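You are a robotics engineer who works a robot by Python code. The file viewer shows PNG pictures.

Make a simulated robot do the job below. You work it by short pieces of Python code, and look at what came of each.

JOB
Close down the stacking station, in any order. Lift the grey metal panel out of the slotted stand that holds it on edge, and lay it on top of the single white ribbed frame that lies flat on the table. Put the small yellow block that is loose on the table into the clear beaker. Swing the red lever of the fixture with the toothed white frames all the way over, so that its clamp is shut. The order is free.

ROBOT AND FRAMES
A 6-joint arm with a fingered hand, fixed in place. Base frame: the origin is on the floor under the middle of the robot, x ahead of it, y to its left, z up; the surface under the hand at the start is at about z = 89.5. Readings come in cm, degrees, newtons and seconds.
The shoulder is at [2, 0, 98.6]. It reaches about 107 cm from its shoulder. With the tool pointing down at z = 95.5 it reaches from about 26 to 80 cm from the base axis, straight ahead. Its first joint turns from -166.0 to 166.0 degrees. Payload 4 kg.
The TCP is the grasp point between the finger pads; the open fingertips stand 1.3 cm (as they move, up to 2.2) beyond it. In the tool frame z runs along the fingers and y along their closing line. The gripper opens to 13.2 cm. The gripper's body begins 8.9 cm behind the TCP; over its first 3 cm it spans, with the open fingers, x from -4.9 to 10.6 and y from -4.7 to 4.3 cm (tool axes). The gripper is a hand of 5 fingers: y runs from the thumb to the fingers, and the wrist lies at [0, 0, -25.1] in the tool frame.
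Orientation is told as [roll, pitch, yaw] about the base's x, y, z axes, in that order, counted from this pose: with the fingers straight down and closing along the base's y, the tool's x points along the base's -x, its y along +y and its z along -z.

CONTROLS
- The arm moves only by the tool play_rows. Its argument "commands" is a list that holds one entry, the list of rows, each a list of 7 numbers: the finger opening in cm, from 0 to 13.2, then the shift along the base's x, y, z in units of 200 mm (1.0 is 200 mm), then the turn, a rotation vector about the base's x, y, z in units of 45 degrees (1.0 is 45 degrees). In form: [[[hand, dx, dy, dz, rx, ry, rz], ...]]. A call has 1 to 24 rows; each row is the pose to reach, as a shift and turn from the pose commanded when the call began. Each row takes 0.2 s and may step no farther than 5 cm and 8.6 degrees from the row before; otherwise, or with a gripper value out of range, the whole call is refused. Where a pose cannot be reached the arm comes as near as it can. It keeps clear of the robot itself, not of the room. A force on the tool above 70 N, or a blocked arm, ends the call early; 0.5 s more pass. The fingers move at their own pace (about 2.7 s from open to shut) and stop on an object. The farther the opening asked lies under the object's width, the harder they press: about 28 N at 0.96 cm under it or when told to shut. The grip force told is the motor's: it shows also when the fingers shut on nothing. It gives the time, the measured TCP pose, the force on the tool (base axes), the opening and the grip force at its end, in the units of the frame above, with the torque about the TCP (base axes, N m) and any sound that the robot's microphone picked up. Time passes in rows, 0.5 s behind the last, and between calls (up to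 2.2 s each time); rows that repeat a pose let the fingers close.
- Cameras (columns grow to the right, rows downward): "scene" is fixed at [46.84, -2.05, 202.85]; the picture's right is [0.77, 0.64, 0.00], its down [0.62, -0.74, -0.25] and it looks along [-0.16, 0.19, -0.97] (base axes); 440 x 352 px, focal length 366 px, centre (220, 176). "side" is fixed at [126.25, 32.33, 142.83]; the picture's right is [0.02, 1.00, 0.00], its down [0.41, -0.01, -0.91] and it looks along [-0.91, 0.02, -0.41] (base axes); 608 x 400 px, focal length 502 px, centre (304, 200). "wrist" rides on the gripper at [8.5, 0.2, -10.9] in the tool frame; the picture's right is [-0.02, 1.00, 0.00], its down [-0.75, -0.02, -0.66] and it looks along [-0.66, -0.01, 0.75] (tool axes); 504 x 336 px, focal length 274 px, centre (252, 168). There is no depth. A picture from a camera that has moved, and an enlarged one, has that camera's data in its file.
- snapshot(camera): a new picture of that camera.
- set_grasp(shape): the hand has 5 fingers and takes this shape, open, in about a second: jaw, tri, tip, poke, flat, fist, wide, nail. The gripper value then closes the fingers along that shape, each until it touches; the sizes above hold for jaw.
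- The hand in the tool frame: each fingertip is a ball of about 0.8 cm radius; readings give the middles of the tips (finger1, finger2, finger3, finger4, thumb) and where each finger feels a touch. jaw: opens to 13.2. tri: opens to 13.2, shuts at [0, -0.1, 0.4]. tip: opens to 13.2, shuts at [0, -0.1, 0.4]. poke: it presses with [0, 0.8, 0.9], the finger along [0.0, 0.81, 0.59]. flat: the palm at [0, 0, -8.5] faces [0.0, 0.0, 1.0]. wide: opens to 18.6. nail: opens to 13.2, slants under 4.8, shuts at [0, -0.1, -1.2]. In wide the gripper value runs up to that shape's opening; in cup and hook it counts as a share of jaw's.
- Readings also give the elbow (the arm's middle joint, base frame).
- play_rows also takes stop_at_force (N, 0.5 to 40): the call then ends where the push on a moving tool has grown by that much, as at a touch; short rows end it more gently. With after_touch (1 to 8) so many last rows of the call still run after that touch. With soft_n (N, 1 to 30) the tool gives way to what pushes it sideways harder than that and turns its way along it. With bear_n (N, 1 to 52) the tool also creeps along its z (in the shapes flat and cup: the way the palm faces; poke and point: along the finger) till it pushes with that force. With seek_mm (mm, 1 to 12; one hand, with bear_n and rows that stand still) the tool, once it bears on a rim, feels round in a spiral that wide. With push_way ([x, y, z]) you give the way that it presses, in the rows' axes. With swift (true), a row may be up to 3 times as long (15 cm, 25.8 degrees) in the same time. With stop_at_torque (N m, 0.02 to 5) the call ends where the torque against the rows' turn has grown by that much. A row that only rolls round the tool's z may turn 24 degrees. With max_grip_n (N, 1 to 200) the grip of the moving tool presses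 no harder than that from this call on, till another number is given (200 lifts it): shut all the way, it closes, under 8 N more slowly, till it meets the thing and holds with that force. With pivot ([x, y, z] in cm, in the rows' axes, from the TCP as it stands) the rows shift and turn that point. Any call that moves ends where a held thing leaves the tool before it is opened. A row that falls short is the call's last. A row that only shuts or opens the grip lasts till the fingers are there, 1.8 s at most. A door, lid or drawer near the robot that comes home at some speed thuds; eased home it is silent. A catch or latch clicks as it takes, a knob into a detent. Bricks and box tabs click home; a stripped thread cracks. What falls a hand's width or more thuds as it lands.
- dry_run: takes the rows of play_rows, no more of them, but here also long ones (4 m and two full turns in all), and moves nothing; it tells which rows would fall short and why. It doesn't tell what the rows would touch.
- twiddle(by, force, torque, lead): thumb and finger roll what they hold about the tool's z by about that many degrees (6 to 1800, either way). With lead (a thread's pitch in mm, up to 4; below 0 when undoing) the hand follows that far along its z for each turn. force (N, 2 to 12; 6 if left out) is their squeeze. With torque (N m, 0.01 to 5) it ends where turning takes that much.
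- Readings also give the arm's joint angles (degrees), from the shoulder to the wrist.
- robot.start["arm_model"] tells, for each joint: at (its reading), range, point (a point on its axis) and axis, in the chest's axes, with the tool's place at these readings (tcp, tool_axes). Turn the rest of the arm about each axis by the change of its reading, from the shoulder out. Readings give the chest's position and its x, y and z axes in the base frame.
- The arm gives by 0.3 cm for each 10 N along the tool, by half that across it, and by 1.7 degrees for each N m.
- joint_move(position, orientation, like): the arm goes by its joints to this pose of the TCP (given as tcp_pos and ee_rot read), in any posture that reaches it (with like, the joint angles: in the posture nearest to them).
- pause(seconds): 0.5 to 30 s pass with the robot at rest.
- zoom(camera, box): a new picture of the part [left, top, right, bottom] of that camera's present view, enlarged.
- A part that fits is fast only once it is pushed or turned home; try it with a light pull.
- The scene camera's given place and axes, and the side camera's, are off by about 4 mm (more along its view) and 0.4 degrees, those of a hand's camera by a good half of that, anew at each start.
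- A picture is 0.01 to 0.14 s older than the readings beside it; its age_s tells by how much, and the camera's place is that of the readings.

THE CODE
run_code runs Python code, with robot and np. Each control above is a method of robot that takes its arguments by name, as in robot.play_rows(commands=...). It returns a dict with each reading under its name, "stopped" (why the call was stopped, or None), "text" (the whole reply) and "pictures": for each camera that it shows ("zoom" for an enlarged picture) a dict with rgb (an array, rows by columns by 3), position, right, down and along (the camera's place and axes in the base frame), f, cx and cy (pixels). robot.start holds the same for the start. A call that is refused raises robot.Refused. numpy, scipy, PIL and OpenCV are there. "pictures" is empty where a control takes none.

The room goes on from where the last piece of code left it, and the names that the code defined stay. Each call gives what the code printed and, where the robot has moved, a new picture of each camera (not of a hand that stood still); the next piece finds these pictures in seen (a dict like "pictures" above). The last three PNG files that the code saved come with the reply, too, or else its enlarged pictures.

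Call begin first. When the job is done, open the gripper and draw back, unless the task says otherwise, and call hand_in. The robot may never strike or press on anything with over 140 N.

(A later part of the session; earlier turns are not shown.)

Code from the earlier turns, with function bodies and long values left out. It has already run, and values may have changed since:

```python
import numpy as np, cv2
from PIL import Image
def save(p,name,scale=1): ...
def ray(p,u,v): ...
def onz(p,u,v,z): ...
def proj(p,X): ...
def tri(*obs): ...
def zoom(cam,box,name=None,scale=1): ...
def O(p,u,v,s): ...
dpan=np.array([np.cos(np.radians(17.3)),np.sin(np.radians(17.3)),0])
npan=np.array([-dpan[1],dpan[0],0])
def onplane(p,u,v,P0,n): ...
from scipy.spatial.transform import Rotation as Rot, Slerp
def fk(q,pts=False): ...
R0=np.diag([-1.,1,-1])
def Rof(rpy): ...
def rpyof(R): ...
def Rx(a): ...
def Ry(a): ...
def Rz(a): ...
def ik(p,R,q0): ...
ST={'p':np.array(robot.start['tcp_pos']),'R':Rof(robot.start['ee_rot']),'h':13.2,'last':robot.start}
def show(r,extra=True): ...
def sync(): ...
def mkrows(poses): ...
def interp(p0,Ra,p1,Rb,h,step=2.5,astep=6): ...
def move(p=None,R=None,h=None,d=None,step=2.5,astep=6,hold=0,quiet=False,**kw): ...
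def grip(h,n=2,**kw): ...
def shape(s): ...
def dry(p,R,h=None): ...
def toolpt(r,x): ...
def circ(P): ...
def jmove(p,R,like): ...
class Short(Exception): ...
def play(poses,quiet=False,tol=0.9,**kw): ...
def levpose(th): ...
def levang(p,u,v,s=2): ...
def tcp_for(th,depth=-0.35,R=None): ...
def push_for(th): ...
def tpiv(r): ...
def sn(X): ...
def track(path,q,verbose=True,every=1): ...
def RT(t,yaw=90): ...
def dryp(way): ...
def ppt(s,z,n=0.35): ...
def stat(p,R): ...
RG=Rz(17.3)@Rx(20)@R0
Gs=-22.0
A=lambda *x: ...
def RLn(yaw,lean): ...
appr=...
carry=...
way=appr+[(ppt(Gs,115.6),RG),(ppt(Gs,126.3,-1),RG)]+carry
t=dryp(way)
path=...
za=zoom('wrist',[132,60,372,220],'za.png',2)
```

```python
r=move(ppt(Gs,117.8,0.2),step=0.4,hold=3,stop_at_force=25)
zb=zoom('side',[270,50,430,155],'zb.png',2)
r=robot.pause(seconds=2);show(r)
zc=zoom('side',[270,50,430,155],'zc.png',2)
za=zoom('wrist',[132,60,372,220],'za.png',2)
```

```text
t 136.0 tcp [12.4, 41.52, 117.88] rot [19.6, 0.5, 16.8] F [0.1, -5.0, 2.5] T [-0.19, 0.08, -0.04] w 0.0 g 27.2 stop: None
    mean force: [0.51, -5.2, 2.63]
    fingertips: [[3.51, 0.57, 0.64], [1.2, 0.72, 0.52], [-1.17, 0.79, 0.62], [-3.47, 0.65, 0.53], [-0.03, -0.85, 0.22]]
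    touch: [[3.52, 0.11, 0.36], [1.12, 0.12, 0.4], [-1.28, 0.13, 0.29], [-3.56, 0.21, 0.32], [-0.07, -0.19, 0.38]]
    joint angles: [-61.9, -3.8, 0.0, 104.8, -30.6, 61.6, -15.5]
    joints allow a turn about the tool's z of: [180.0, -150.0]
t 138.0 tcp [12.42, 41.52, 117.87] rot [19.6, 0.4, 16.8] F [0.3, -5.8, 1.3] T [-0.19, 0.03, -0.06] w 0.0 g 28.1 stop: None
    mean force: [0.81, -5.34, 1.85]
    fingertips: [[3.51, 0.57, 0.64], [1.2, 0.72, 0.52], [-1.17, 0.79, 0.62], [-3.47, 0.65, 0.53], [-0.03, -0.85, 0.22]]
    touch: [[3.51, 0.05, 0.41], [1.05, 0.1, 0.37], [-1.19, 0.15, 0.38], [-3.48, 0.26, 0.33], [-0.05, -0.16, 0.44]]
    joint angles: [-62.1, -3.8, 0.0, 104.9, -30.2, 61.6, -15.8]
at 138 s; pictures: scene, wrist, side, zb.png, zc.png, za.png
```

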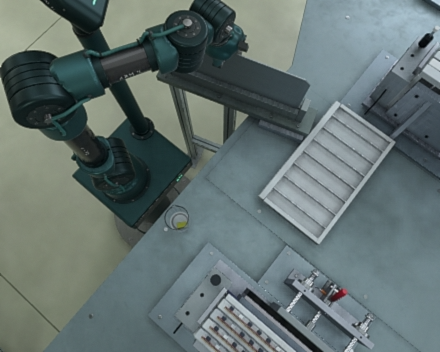

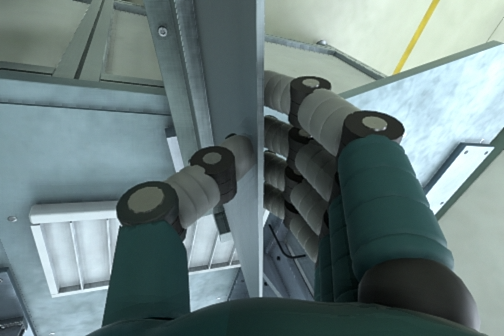

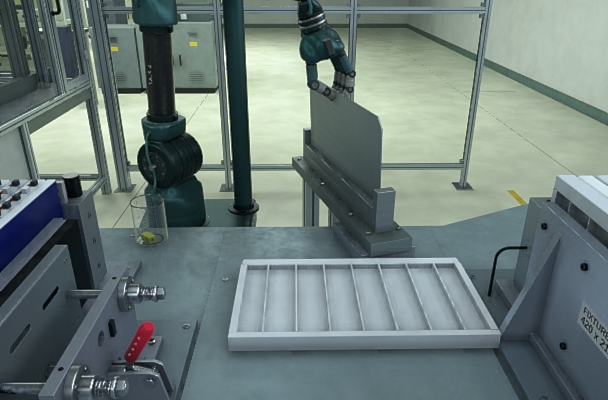

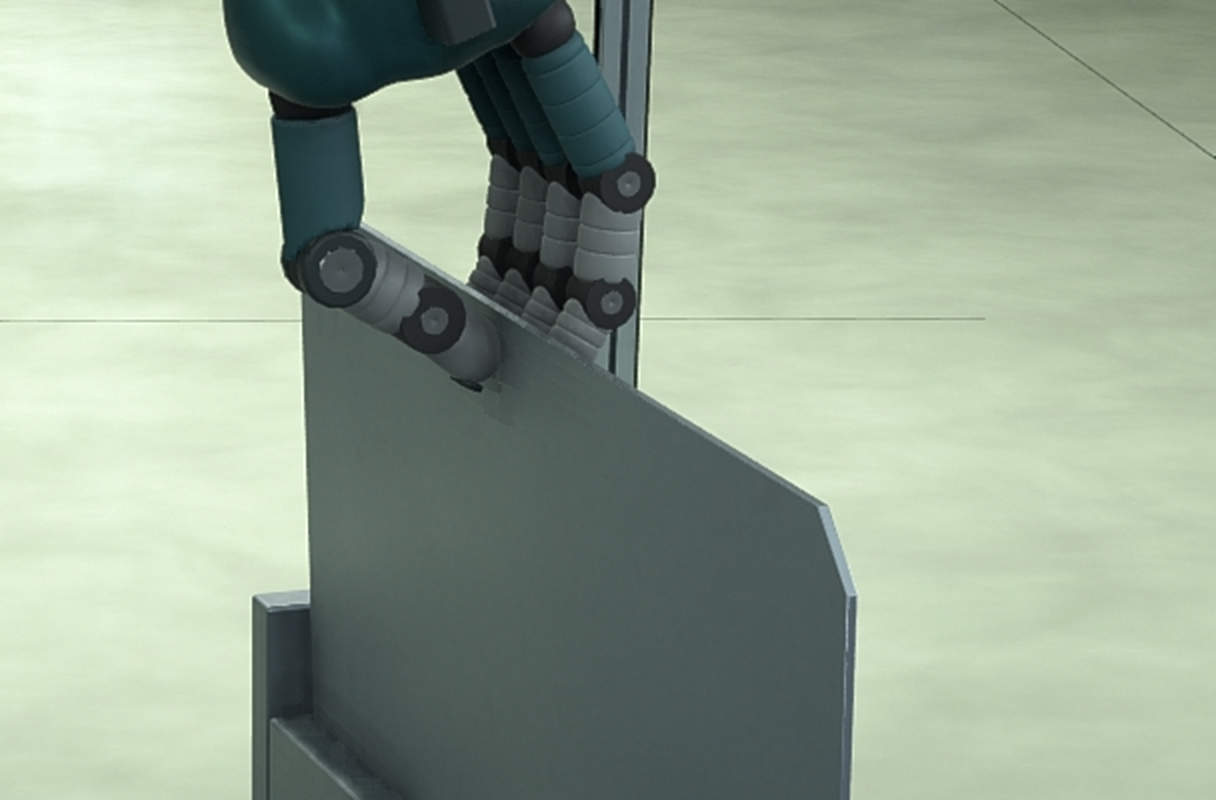

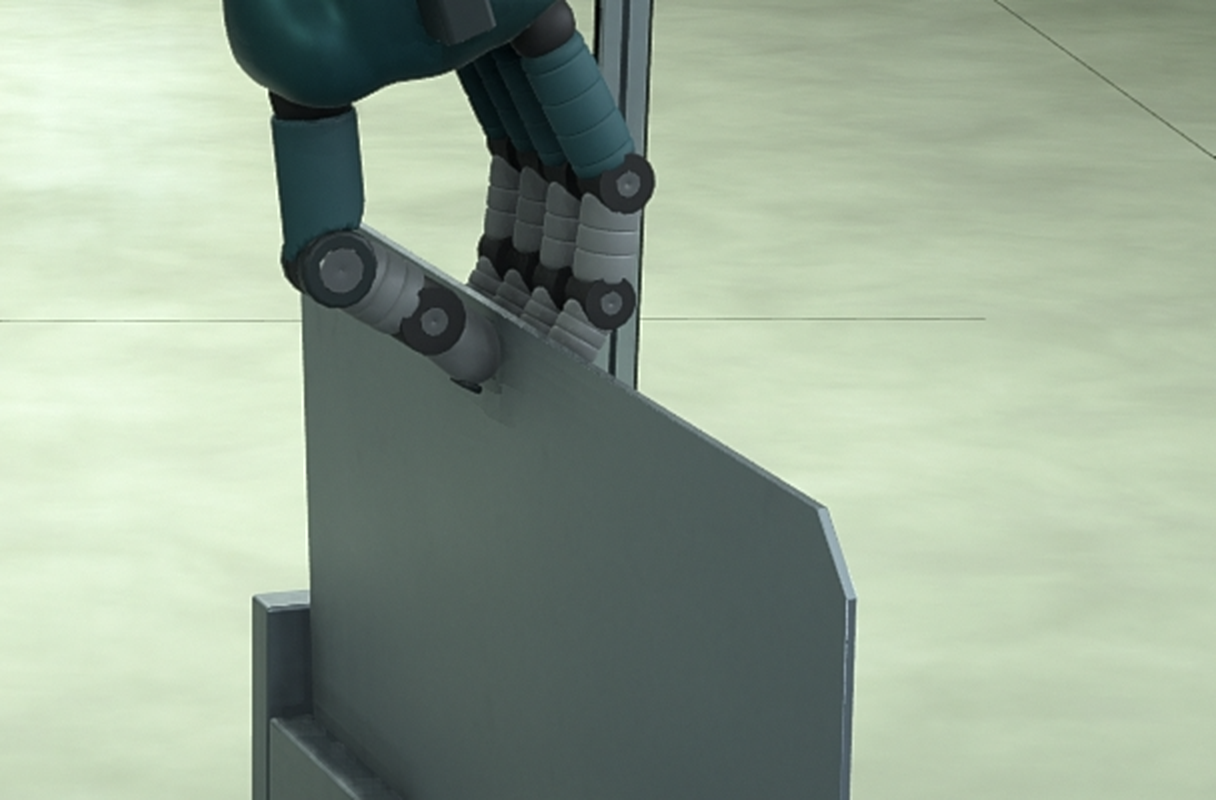

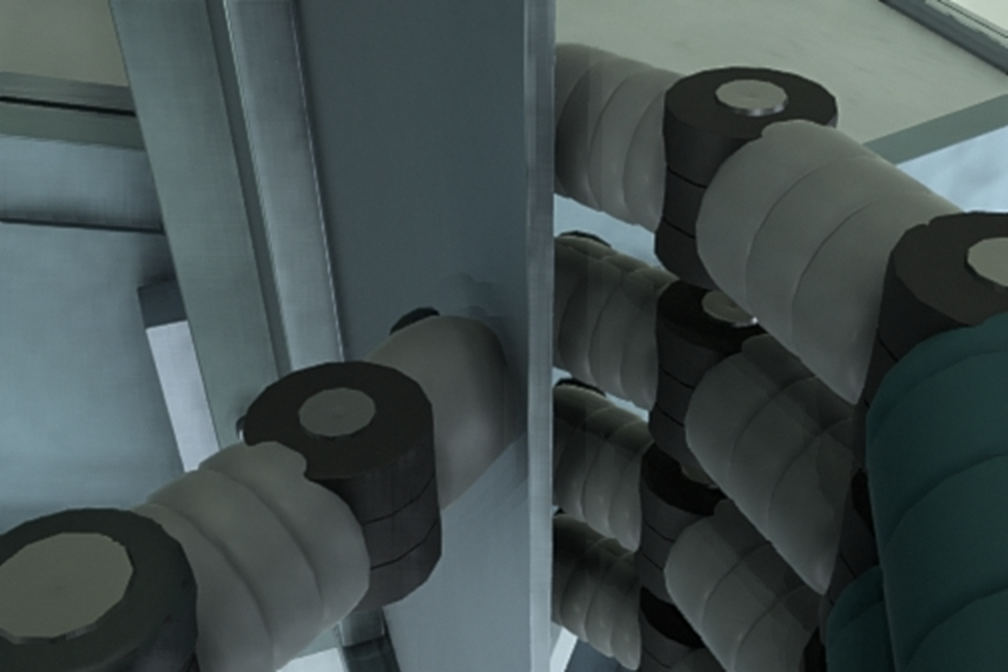

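```python
def corner_pics():
    return zoom('side',[362,105,392,124.7]),zoom('side',[300,80,330,99.7])
a1,b1=corner_pics()
r=robot.pause(seconds=4);show(r,False);print(r['mean force'])
a2,b2=corner_pics()
im=np.vstack([np.hstack([a1['rgb'],a2['rgb']]),np.hstack([b1['rgb'],b2['rgb']])]);Image.fromarray(im).save('cmp.png')
```

```text
t 142.0 tcp [12.42, 41.56, 117.83] rot [19.7, 0.4, 16.8] F [2.6, -4.7, 0.4] T [-0.04, -0.08, -0.07] w 0.0 g 28.0 stop: None
[0.97, -4.65, 1.36]
at 142 s; pictures: scene, wrist, side, cmp.png
```

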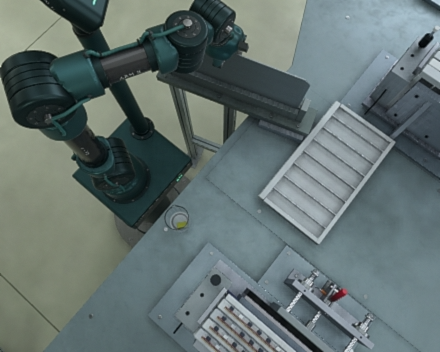

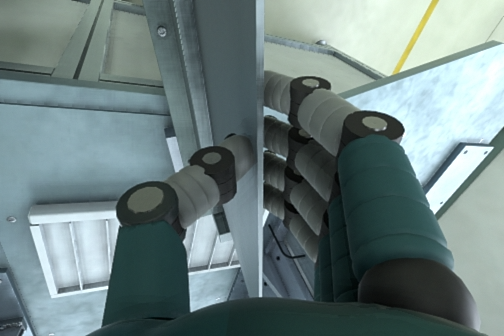

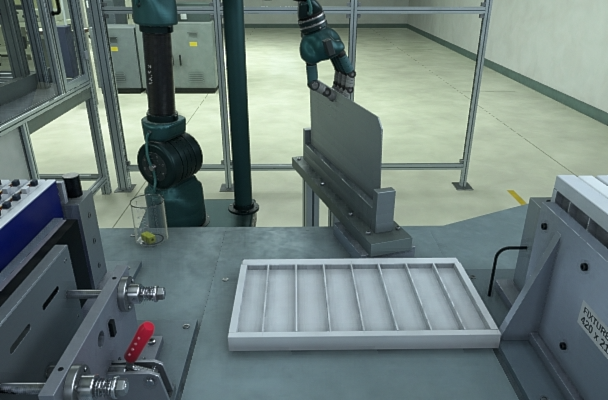

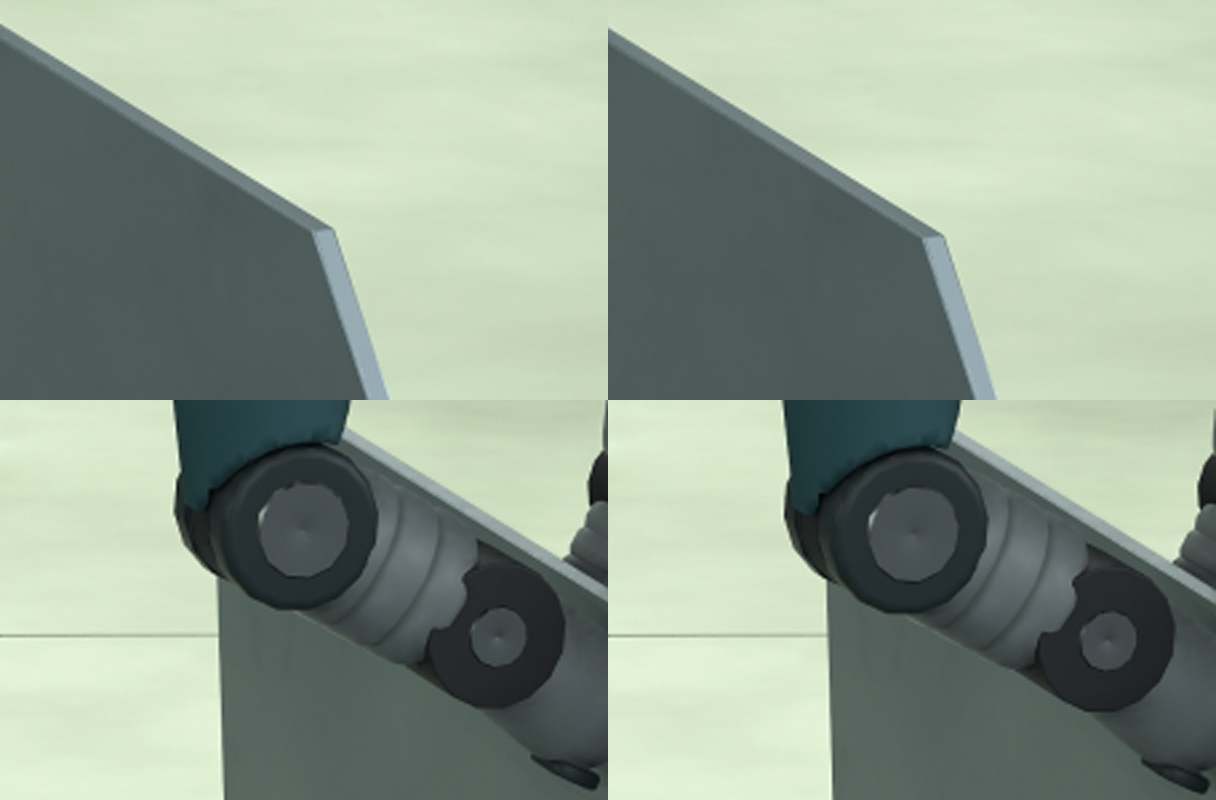

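```python
r=move(ppt(Gs,122,0.0),step=0.5,hold=1,stop_at_force=15)
if not r['stopped']: r=move(ppt(Gs,126.5,-0.8),step=0.5,hold=2,stop_at_force=15)
zb=zoom('side',[230,30,470,188],'zb.png',2)
za=zoom('scene',[140,0,330,152],'za.png',2)
```

```text
t 144.2 tcp [12.51, 41.47, 122.07] rot [19.6, 0.5, 16.7] F [2.6, -4.4, 2.2] T [-0.15, 0.03, -0.03] w 0.0 g 28.3 stop: None
    fingertips: [[3.48, 0.57, 0.63], [1.18, 0.62, 0.53], [-1.19, 0.62, 0.64], [-3.47, 0.65, 0.53], [0.03, -0.9, 0.24]]
    touch: [[3.42, -0.01, 0.36], [1.12, 0.14, 0.31], [-1.19, 0.14, 0.43], [-3.46, 0.22, 0.28], [0.01, -0.29, 0.33]]
    joint angles: [-59.9, -3.2, 0.0, 97.5, -40.2, 67.3, -7.0]
    joints allow a turn about the tool's z of: [180.0, -160.0]
t 146.8 tcp [12.65, 40.7, 126.18] rot [19.6, 0.6, 16.8] F [0.9, -4.6, 1.9] T [-0.24, 0.17, -0.01] w 0.0 g 28.1 stop: None
    mean force: [-0.39, -5.1, 2.1]
    fingertips: [[3.48, 0.57, 0.63], [1.18, 0.62, 0.53], [-1.19, 0.62, 0.64], [-3.47, 0.65, 0.53], [0.03, -0.9, 0.24]]
    touch: [[3.42, -0.05, 0.4], [1.11, 0.09, 0.34], [-1.16, 0.13, 0.36], [-3.55, 0.14, 0.32], [0.07, -0.21, 0.35]]
    joint angles: [-55.7, -0.7, 0.0, 87.3, -61.4, 72.3, 10.9]
    joints allow a turn about the tool's z of: [160.0, -180.0]
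at 147 s; pictures: scene, wrist, side, zb.png, za.png
```

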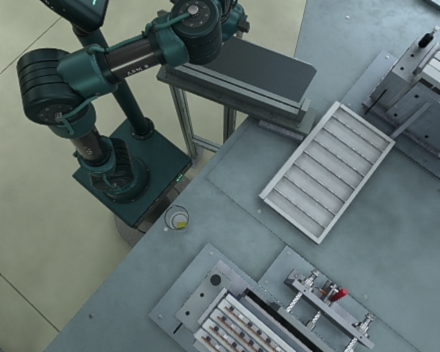

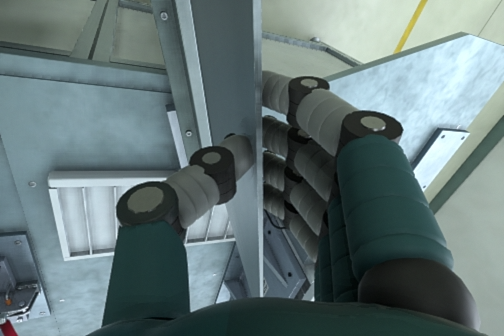

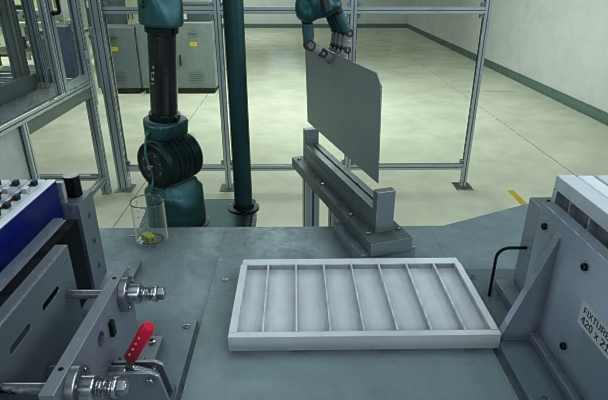

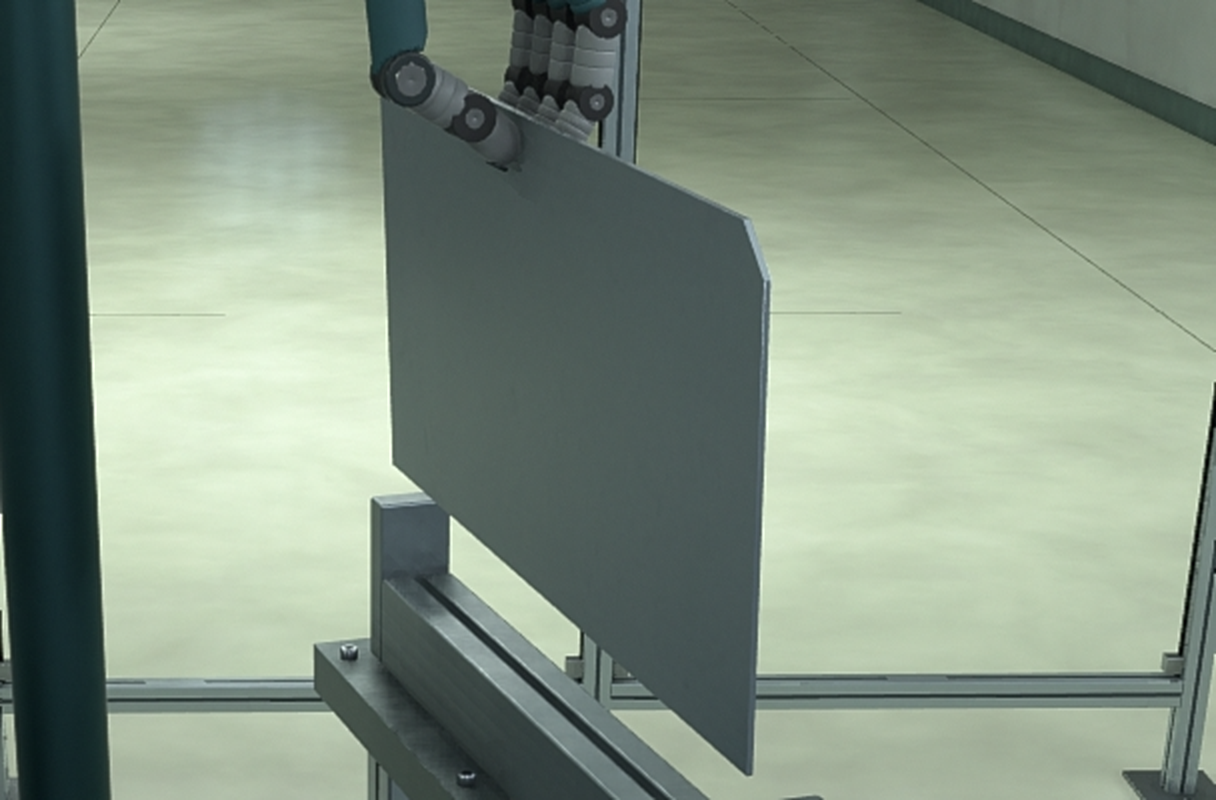

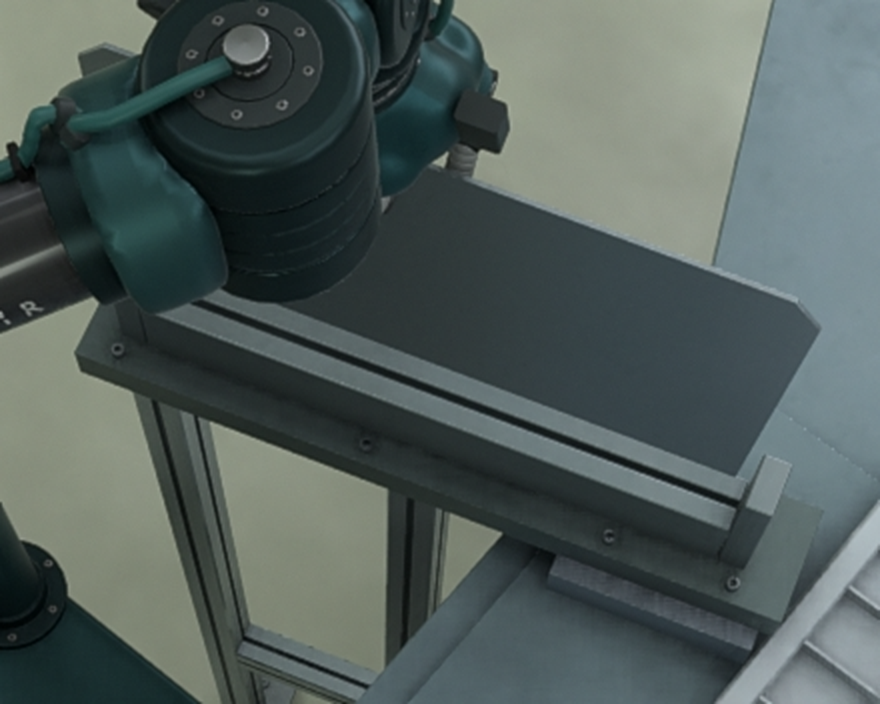

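```python
Ta,e1=tri(O(zb,748,220,2),O(za,798,299,2));Tb,e2=tri(O(zb,767,280,2),O(za,820,327,2));Bn,e3=tri(O(zb,750,775,2),O(za,738,473,2))
print(sn(Ta),e1,sn(Tb),e2,sn(Bn),e3,np.linalg.norm(Tb-Bn))
X=onplane(zb,394/2,464/2,Bn,npan);print(sn(X))
print(sn(onz(za,104/2,42/2,127.9)))
```

```text
[ 9.0000e-02 -5.3000e-01  1.2646e+02] [0.04, 0.04] [  1.7   -0.42 124.63] [0.06, 0.06] [  1.14   0.54 105.26] [0.15, 0.15] 19.402239561452685
[-42.67   0.54 106.27]
[-37.89  -1.05 127.9 ]
at 147 s; pictures: none, as the robot has not moved
```

```python
def smooth(way,speed=1.3,aspeed=2.5,h=None):
    # eased path through waypoints
    h=ST['h'] if h is None else h
    P=[ST['p']]+[np.array(w[0],float) for w in way];Rs=[ST['R']]+[w[1] for w in way]
    L=[0]
    for i in range(1,len(P)):
        ang=np.linalg.norm(Rot.from_matrix(Rs[i]@Rs[i-1].T).as_rotvec(degrees=True))
        L.append(L[-1]+max(np.linalg.norm(P[i]-P[i-1])/speed,ang/aspeed,1e-3))
    L=np.array(L);n=int(np.ceil(L[-1]))+2
    v=np.minimum(1,np.minimum(np.arange(1,n+1),np.arange(n,0,-1))/3.);u=np.minimum(np.cumsum(v)/v.sum()*L[-1],L[-1])
    sl=Slerp(L,Rot.from_matrix(Rs));P=np.array(P)
    return [(np.array([np.interp(x,L,P[:,k]) for k in range(3)]),sl(x).as_matrix(),h) for x in u]
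ps=smooth([(ppt(Gs,126.5,-5.5),RG),(A(20,32,124.5),RG),(A(32,29,117),RLn(17.3,15))],speed=1.4)
print(len(ps),robot.dry_run(commands=[mkrows(ps[:24])])['text'])
r=play(ps)
zb=zoom('side',[180,60,480,257],'zb.png',2)
za=zoom('wrist',[132,60,372,220],'za.png',2)
```

```text
22 every row is in reach
fingertips at the last pose, as now bent (base frame): [[28.5, 28.7, 116.6], [30.7, 29.4, 116.7], [33.0, 30.2, 116.6], [35.1, 30.9, 116.7], [32.3, 28.3, 116.6]]
t 151.7 tcp [32.02, 29.04, 116.93] rot [14.7, 0.5, 17.0] F [0.0, -3.0, 1.9] T [-0.22, 0.2, -0.04] w 0.0 g 27.5 stop: None
    fingertips: [[3.54, 0.45, 0.5], [1.18, 0.62, 0.53], [-1.19, 0.62, 0.64], [-3.47, 0.65, 0.53], [0.03, -0.9, 0.24]]
    touch: [[3.42, 0.03, 0.39], [1.1, 0.04, 0.4], [-1.14, 0.13, 0.33], [-3.51, 0.22, 0.35], [-0.03, -0.29, 0.36]]
    joint angles: [-26.5, 2.3, 0.0, 99.1, -48.4, 70.3, -33.5]
    joints allow a turn about the tool's z of: [200.0, -130.0]
at 152 s; pictures: scene, wrist, side, zb.png, za.png
```

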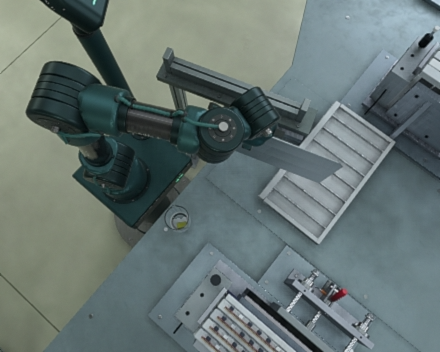

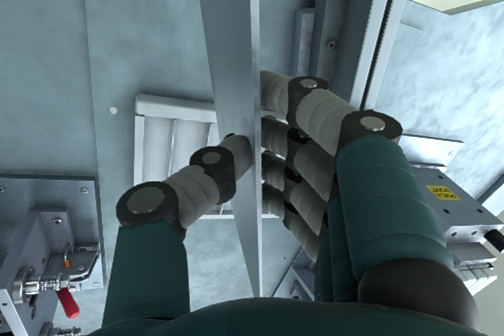

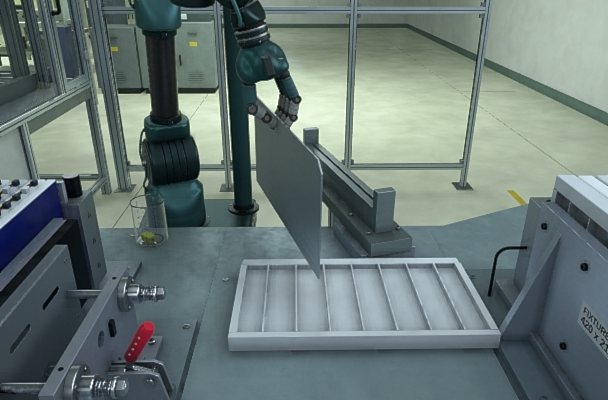

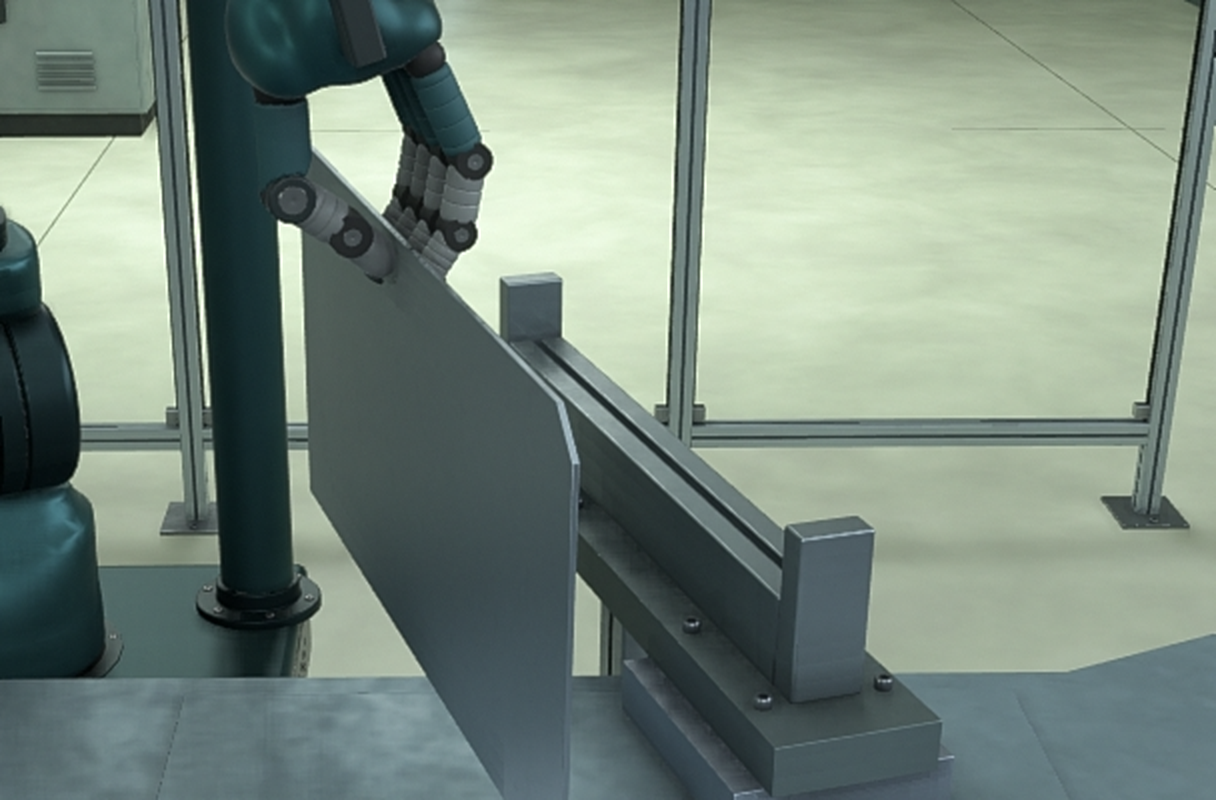

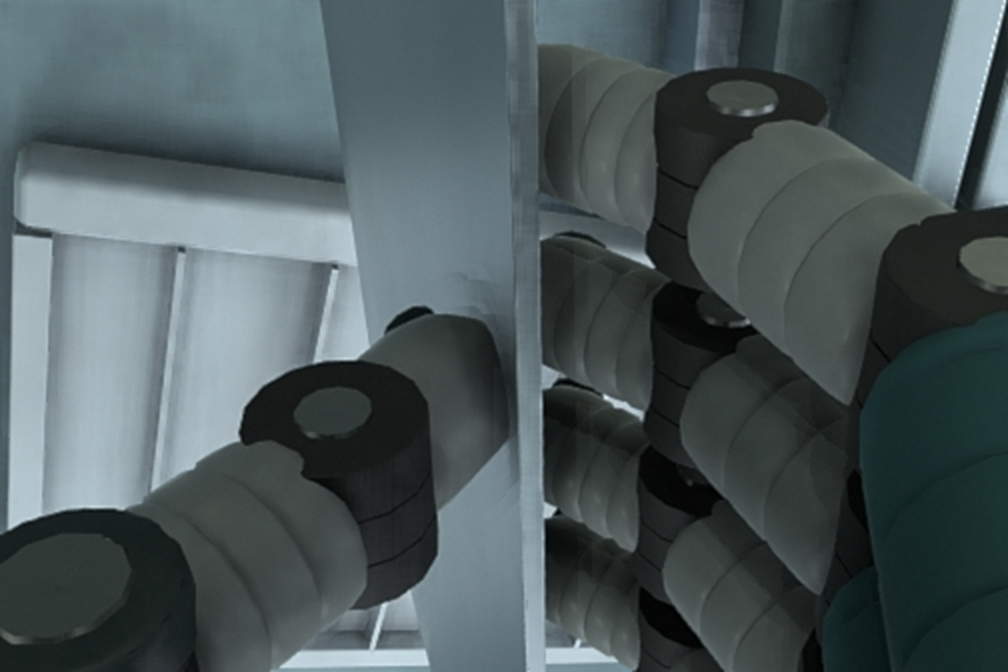

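```python
za=zoom('scene',[280,130,360,194],'za.png',2)
zb=zoom('side',[230,155,425,283],'zb.png',2)
```

```text
at 152 s; pictures: za.png, zb.png
```

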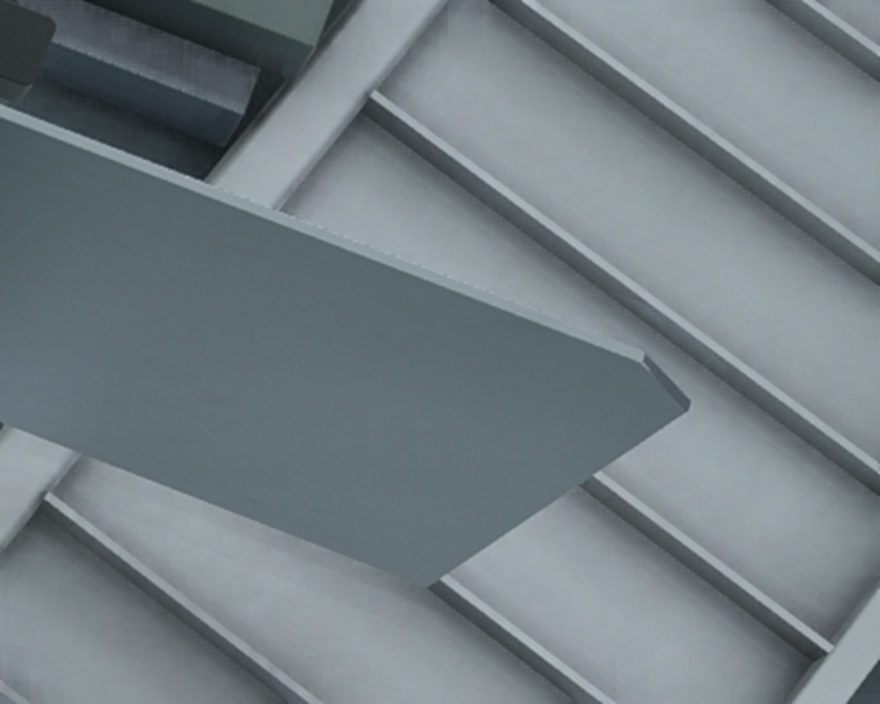

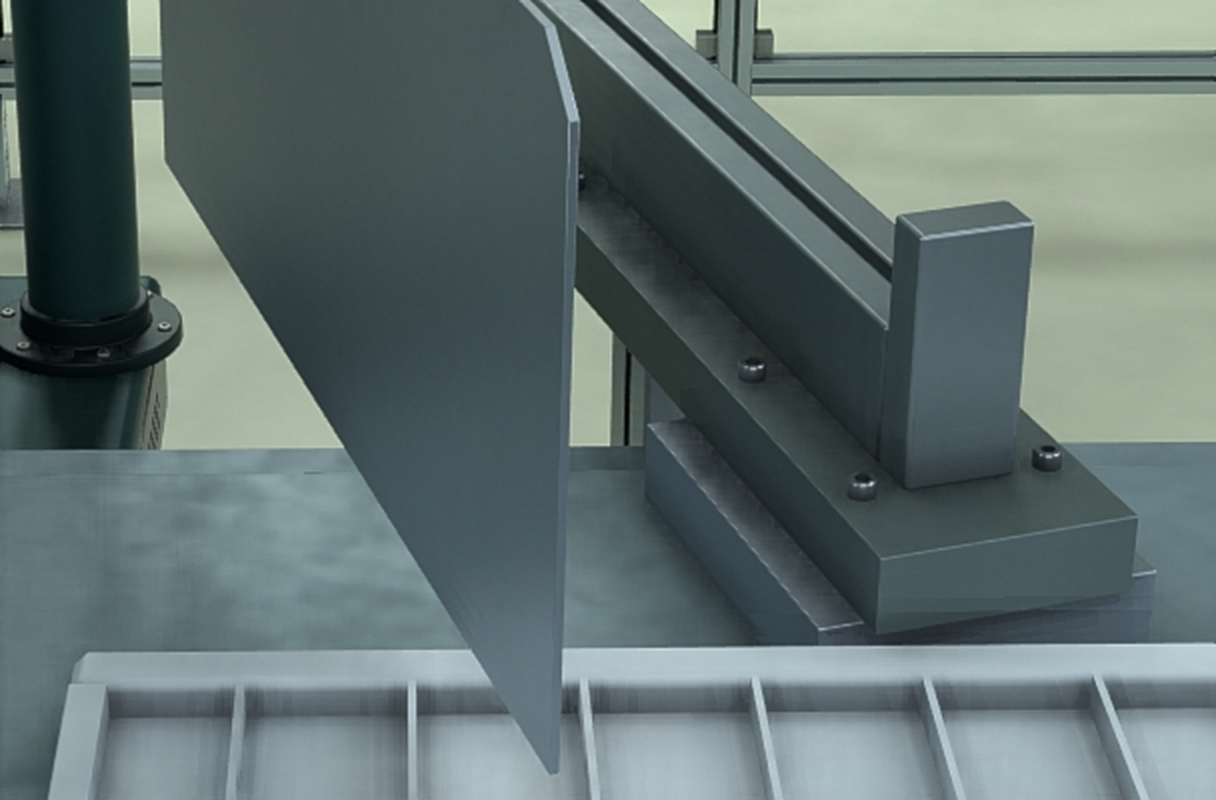

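```python
Ta,e1=tri(O(zb,549,27,2),O(za,644,357,2));Tb,e2=tri(O(zb,574,122,2),O(za,689,406,2));Bn,e3=tri(O(zb,555,773,2),O(za,428,587,2))
print(Ta,e1,Tb,e2,Bn,e3,np.linalg.norm(Tb-Bn))
d=Bn-Tb;print('along',d@dpan,'normal',d@npan,'z',d[2],np.degrees(np.arctan2(d@dpan,-d[2])))
r=ST['last'];Rm=Rof(r['ee_rot'])
for X in (Ta,Tb,Bn): print((Rm.T@(X-np.array(r['tcp_pos']))).round(2))
```

```text
[ 52.87  35.92 116.87] [0.14, 0.14] [ 54.46  36.48 114.96] [0.13, 0.13] [53.61 36.26 95.54] [0.1, 0.1] 19.439837962287637
along -0.8769691518744919 normal 0.04272126707550415 z -19.419999999999987 -2.58560853606621
[-21.95   0.5   -0.  ]
[-23.65   0.09   1.85]
[-22.94  -4.8   20.65]
at 152 s; pictures: none, as the robot has not moved
```

```python
way=[(A(40,27,116),Rof([0,0,35])),(A(44.5,28,115.8),Rof([0,0,65])),(A(47,31,115.8),RT(0)),(A(47.5,33,115.8),RT(8)),(A(50,39,115.5),RT(22))]
print(dryp(way))
ps=smooth(way,speed=1.4,aspeed=2.8);print(len(ps))
qs=track(ps,ST['last']['joint angles'],every=4)
```

```text
every row is in reach
fingertips at the last pose, as now bent (base frame): [[49.7, 35.6, 114.9], [49.6, 37.9, 114.8], [49.7, 40.3, 114.8], [49.6, 42.6, 114.8], [50.9, 39.1, 115.7]]
38
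[ 32.3  28.9 117. ] [14. -0. 18.] [-26.7   2.4   0.   98.9 -47.   70.4 -35.7] 0.0
[ 35.8  28.  116.5] [ 8. -1. 26.] [-29.    5.6   0.   94.5 -35.2  76.5 -52.3] 0.0
[ 39.7  27.1 116. ] [ 1. -0. 34.] [-34.9   8.3   0.   91.1  -3.5  80.5 -85.9] 0.0
[ 41.5  27.3 115.9] [ 0.  0. 45.] [ -34.8   10.4    0.    88.4   -0.    81.1 -100.4] 0.0
[ 43.2  27.7 115.9] [ 0.  0. 56.] [ -34.1   12.5    0.    85.7    0.    81.8 -112.3] 0.0
[ 44.7  28.3 115.8] [ 0.  0. 67.] [ -33.6   14.6    0.    82.8    0.    82.5 -123.8] 0.0
[ 45.9  29.6 115.8] [ 0.  0. 79.] [ -34.2   16.8    0.    79.6    0.    83.5 -134.4] 0.0
[ 47.   31.  115.8] [ 0.  0. 90.] [ -34.7   19.1    0.    76.2    0.    84.7 -145.1] 0.0
[ 48.   34.2 115.7] [-11.  -0.  90.] [ -44.    18.9    0.    77.5   28.2   73.9 -163.8] 0.0
[ 49.8  38.6 115.5] [-21.   0.  90.] [ -50.4   21.5    0.    76.    38.4   63.5 -166.9] 0.0
[ 50.   39.  115.5] [-22.  -0.  90.] [ -51.    21.8    0.    75.9   39.1   62.5 -167. ] 0.0
at 152 s; pictures: scene, wrist, side
```

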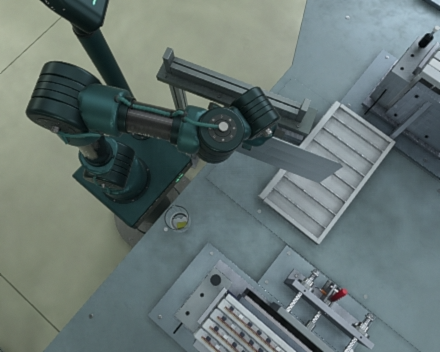

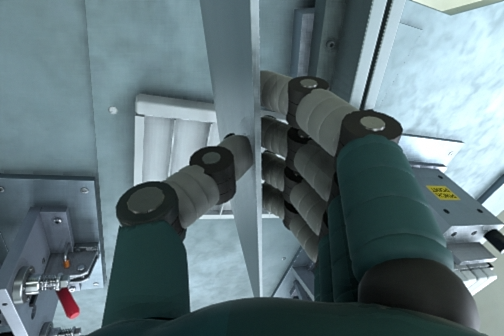

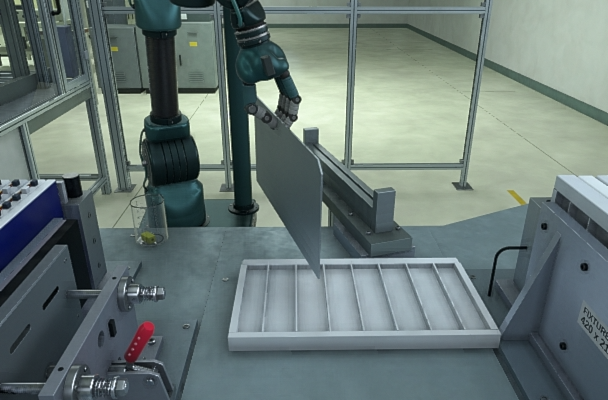

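```python
ps=smooth(way[:3],speed=1.6,aspeed=3.8);print(len(ps))
r=play(ps)
za=zoom('wrist',[132,60,372,220],'za.png',2)
zb=zoom('side',[190,100,510,310],'zb.png',2)
zc=zoom('scene',[230,90,400,226],'zc.png',2)
```

```text
23
t 156.7 tcp [47.02, 31.08, 115.75] rot [0.0, 0.4, 89.4] F [-1.1, -0.6, 0.6] T [-0.25, 0.07, -0.02] w 0.0 g 28.1 stop: None
    fingertips: [[3.54, 0.45, 0.5], [1.23, 0.46, 0.51], [-1.19, 0.62, 0.64], [-3.44, 0.57, 0.32], [0.06, -0.99, 0.21]]
    touch: [[3.39, -0.09, 0.41], [1.06, -0.02, 0.5], [-1.17, -0.04, 0.52], [-3.44, 0.09, 0.41], [-0.01, -0.25, 0.25]]
    joint angles: [-35.4, 19.4, 0.0, 75.7, 3.8, 85.1, -147.9]
    joints allow a turn about the tool's z of: [320.0, -30.0]
at 157 s; pictures: scene, wrist, side, za.png, zb.png, zc.png
```

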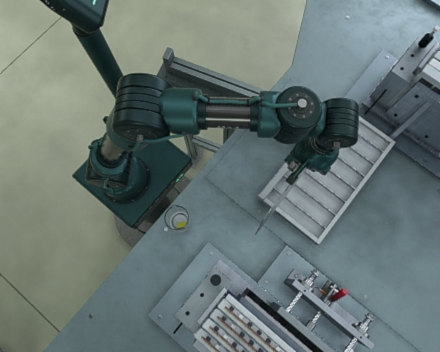

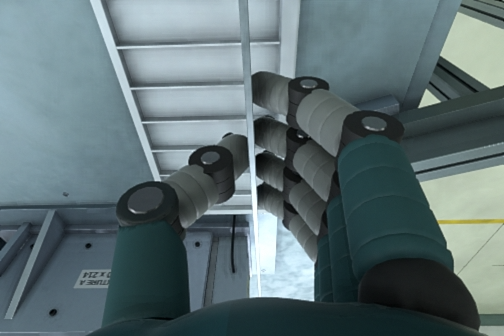

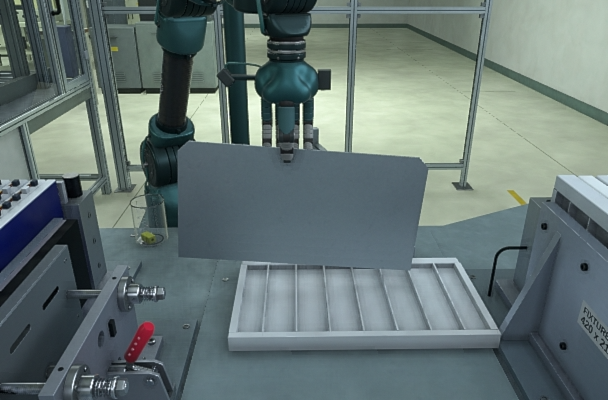

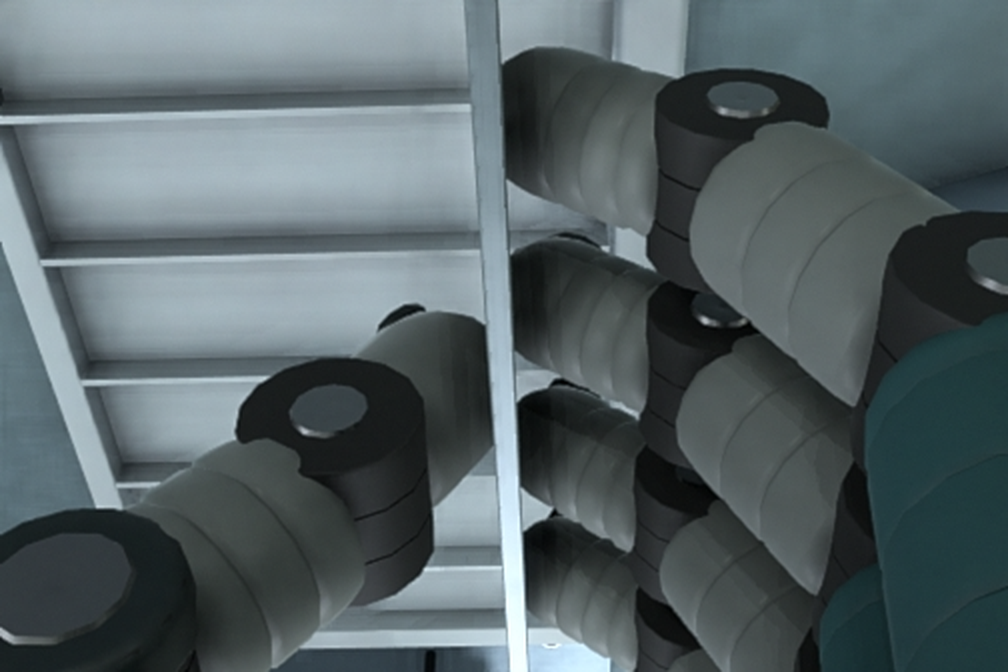

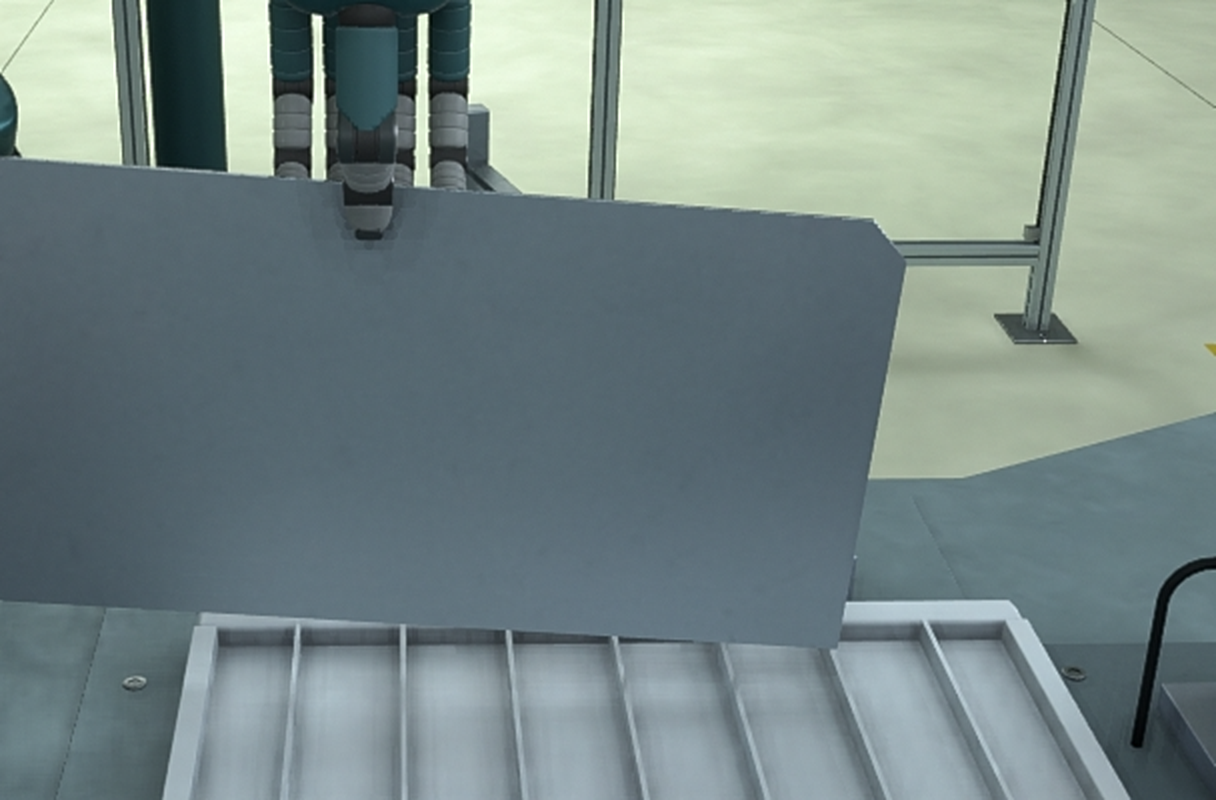

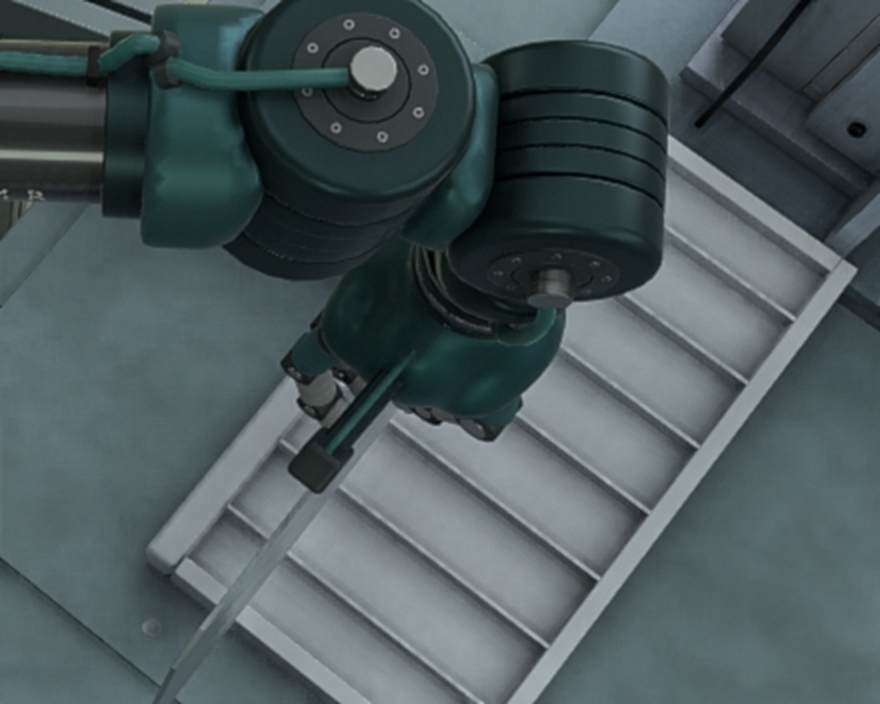

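```python
pl=[onplane(zb,u/2,v/2,[47.2,0,0],np.array([1.,0,0])) for u,v in [(10,159),(873,219),(905,262),(835,648),(5,600)]]
print(np.round(pl,2));print('sag',np.degrees(np.arctan2(pl[0][2]-pl[1][2],pl[1][1]-pl[0][1])))
def RP(t,b=3.6,yaw=90.3): return Ry(-t)@Rx(b)@Rof([0,0,yaw])
way=[(A(48,33,115.8),RP(8)),(A(53,39.5,115.3),RP(20)),(A(62,39.5,114),RP(24)),(A(62,39.5,112.3),RP(24))]
for al,t in ((20,27),(40,32),(60,38),(75,44),(85,50)):
    way.append((A(63.8-19.9*np.sin(np.radians(al)),39.5,92.6+19.9*np.cos(np.radians(al))),RP(t)))
print(dryp(way))
qs=track(smooth(way,speed=2,aspeed=3),ST['last']['joint angles'],every=2)
```

```text
[[ 47.2   15.55 117.97]
 [ 47.2   53.03 115.01]
 [ 47.2   54.65 112.99]
 [ 47.2   53.26  92.99]
 [ 47.2   13.33  96.11]]
sag 4.504255098202983
every row is in reach
fingertips at the last pose, as now bent (base frame): [[44.2, 36.2, 93.5], [44.1, 38.4, 93.6], [44.0, 40.8, 93.6], [43.8, 43.1, 93.8], [44.9, 39.6, 94.9]]
[ 47.1  31.2 115.8] [-1. -0. 90.] [ -35.2   18.9    0.    76.5    1.7   83.6 -146.6] 0.0
[ 47.7  32.3 115.8] [-5. -2. 90.] [ -36.9   17.6    0.    78.7    6.2   77.9 -149.5] 0.0
[ 49.2  34.6 115.7] [-11.  -3.  91.] [ -40.1   18.3    0.    78.5   13.8   72.  -154.1] 0.0
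[ 51.6  37.7 115.4] [-17.  -3.  91.] [ -43.9   21.5    0.    75.    23.3   67.2 -159.7] 0.0
[ 54.6  39.5 115.1] [-21.  -3.  92.] [ -44.9   24.9    0.    71.    27.7   63.9 -163.2] 0.0
[ 58.5  39.5 114.5] [-22.  -3.  92.] [ -42.8   28.6    0.    66.2   28.1   63.2 -165.8] 0.0
[ 62.   39.5 113.6] [-24.  -3.  92.] [ -41.    32.1    0.    61.9   28.1   62.3 -167.6] 0.0
[ 59.4  39.5 111.8] [-26.  -3.  92.] [ -42.7   28.1    0.    72.3   25.4   55.1 -162.5] 0.0
[ 55.8  39.5 110.6] [-28.  -3.  92.] [ -45.9   23.6    0.    82.7   25.9   47.9 -158.6] 0.0
[ 52.4  39.5 108.6] [-31.  -3.  92.] [ -49.6   20.3    0.    92.3   27.2   40.1 -154.4] 0.0
[ 49.5  39.5 106. ] [-34.  -3.  92.] [ -53.3   18.6    0.   100.9   29.    32.  -149.9] 0.0
[ 47.   39.5 103. ] [-38.  -3.  92.] [ -57.2   18.3    0.   108.7   31.4   23.8 -144.7] 0.0
[45.3 39.5 99.5] [-42.  -2.  93.] [ -61.    20.1    0.   115.7   34.7   14.4 -138.7] 0.0
[44.3 39.5 96. ] [-47.  -2.  93.] [ -64.7   23.8    0.   121.4   39.5    4.9 -131.5] 0.0
[44.  39.5 94.3] [-50.  -2.  93.] [ -66.5   26.4    0.   123.8   42.5    0.3 -127.4] 0.0
at 157 s; pictures: scene, wrist, side
```

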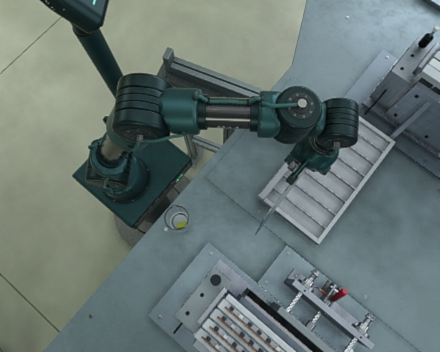

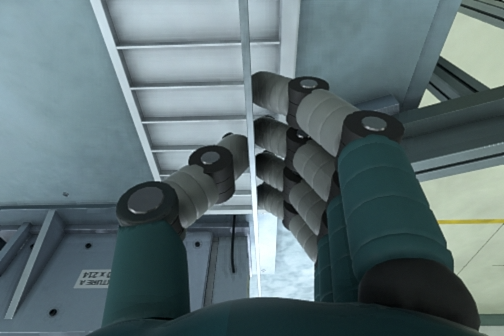

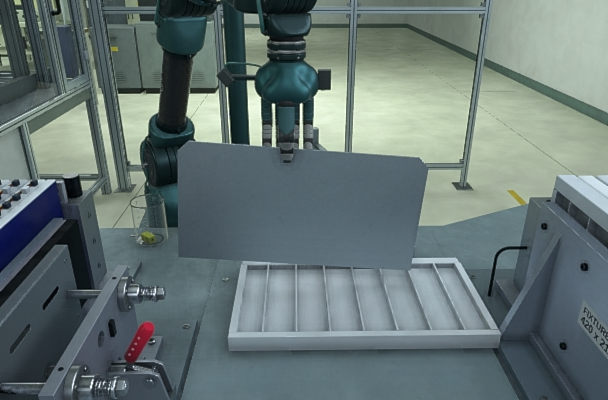

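```python
def RP(al,t,b=5.0,yaw=90.3): return Ry(-al)@Rx(b)@Ry(-(t-al))@Rof([0,0,yaw])
way=[(A(47.2,31.5,116.3),RP(0,3)),(A(48,33,116),RP(0,8)),(A(53,39.5,115.3),RP(2,19)),(A(59,39.7,114.6),RP(3,22))]
print(dryp(way))
ps=smooth(way,speed=1.3,aspeed=2.2);print(len(ps))
r=play(ps)
za=zoom('wrist',[132,60,372,220],'za.png',2)
zb=zoom('side',[190,130,540,360],'zb.png',2)
zc=zoom('scene',[250,100,430,244],'zc.png',2.5)
```

```text
every row is in reach
fingertips at the last pose, as now bent (base frame): [[58.8, 36.4, 113.7], [58.8, 38.7, 113.9], [58.7, 41.1, 114.0], [58.6, 43.4, 114.3], [60.1, 39.8, 114.7]]
18
t 160.7 tcp [58.88, 39.57, 114.58] rot [-21.7, -4.4, 90.2] F [-4.5, -1.4, -1.1] T [-0.21, 0.25, -0.07] w 0.0 g 28.6 stop: None
    fingertips: [[3.54, 0.45, 0.5], [1.23, 0.46, 0.51], [-1.19, 0.62, 0.64], [-3.47, 0.72, 0.45], [0.06, -0.99, 0.21]]
    touch: [[3.35, -0.08, 0.65], [1.08, 0.05, 0.61], [-1.2, 0.09, 0.75], [-3.49, 0.13, 0.48], [-0.02, -0.42, 0.18]]
    joint angles: [-42.1, 29.1, 0.0, 65.2, 26.3, 64.2, -163.2]
    joints allow a turn about the tool's z of: [330.0, -10.0]
at 161 s; pictures: scene, wrist, side, za.png, zb.png, zc.png
```

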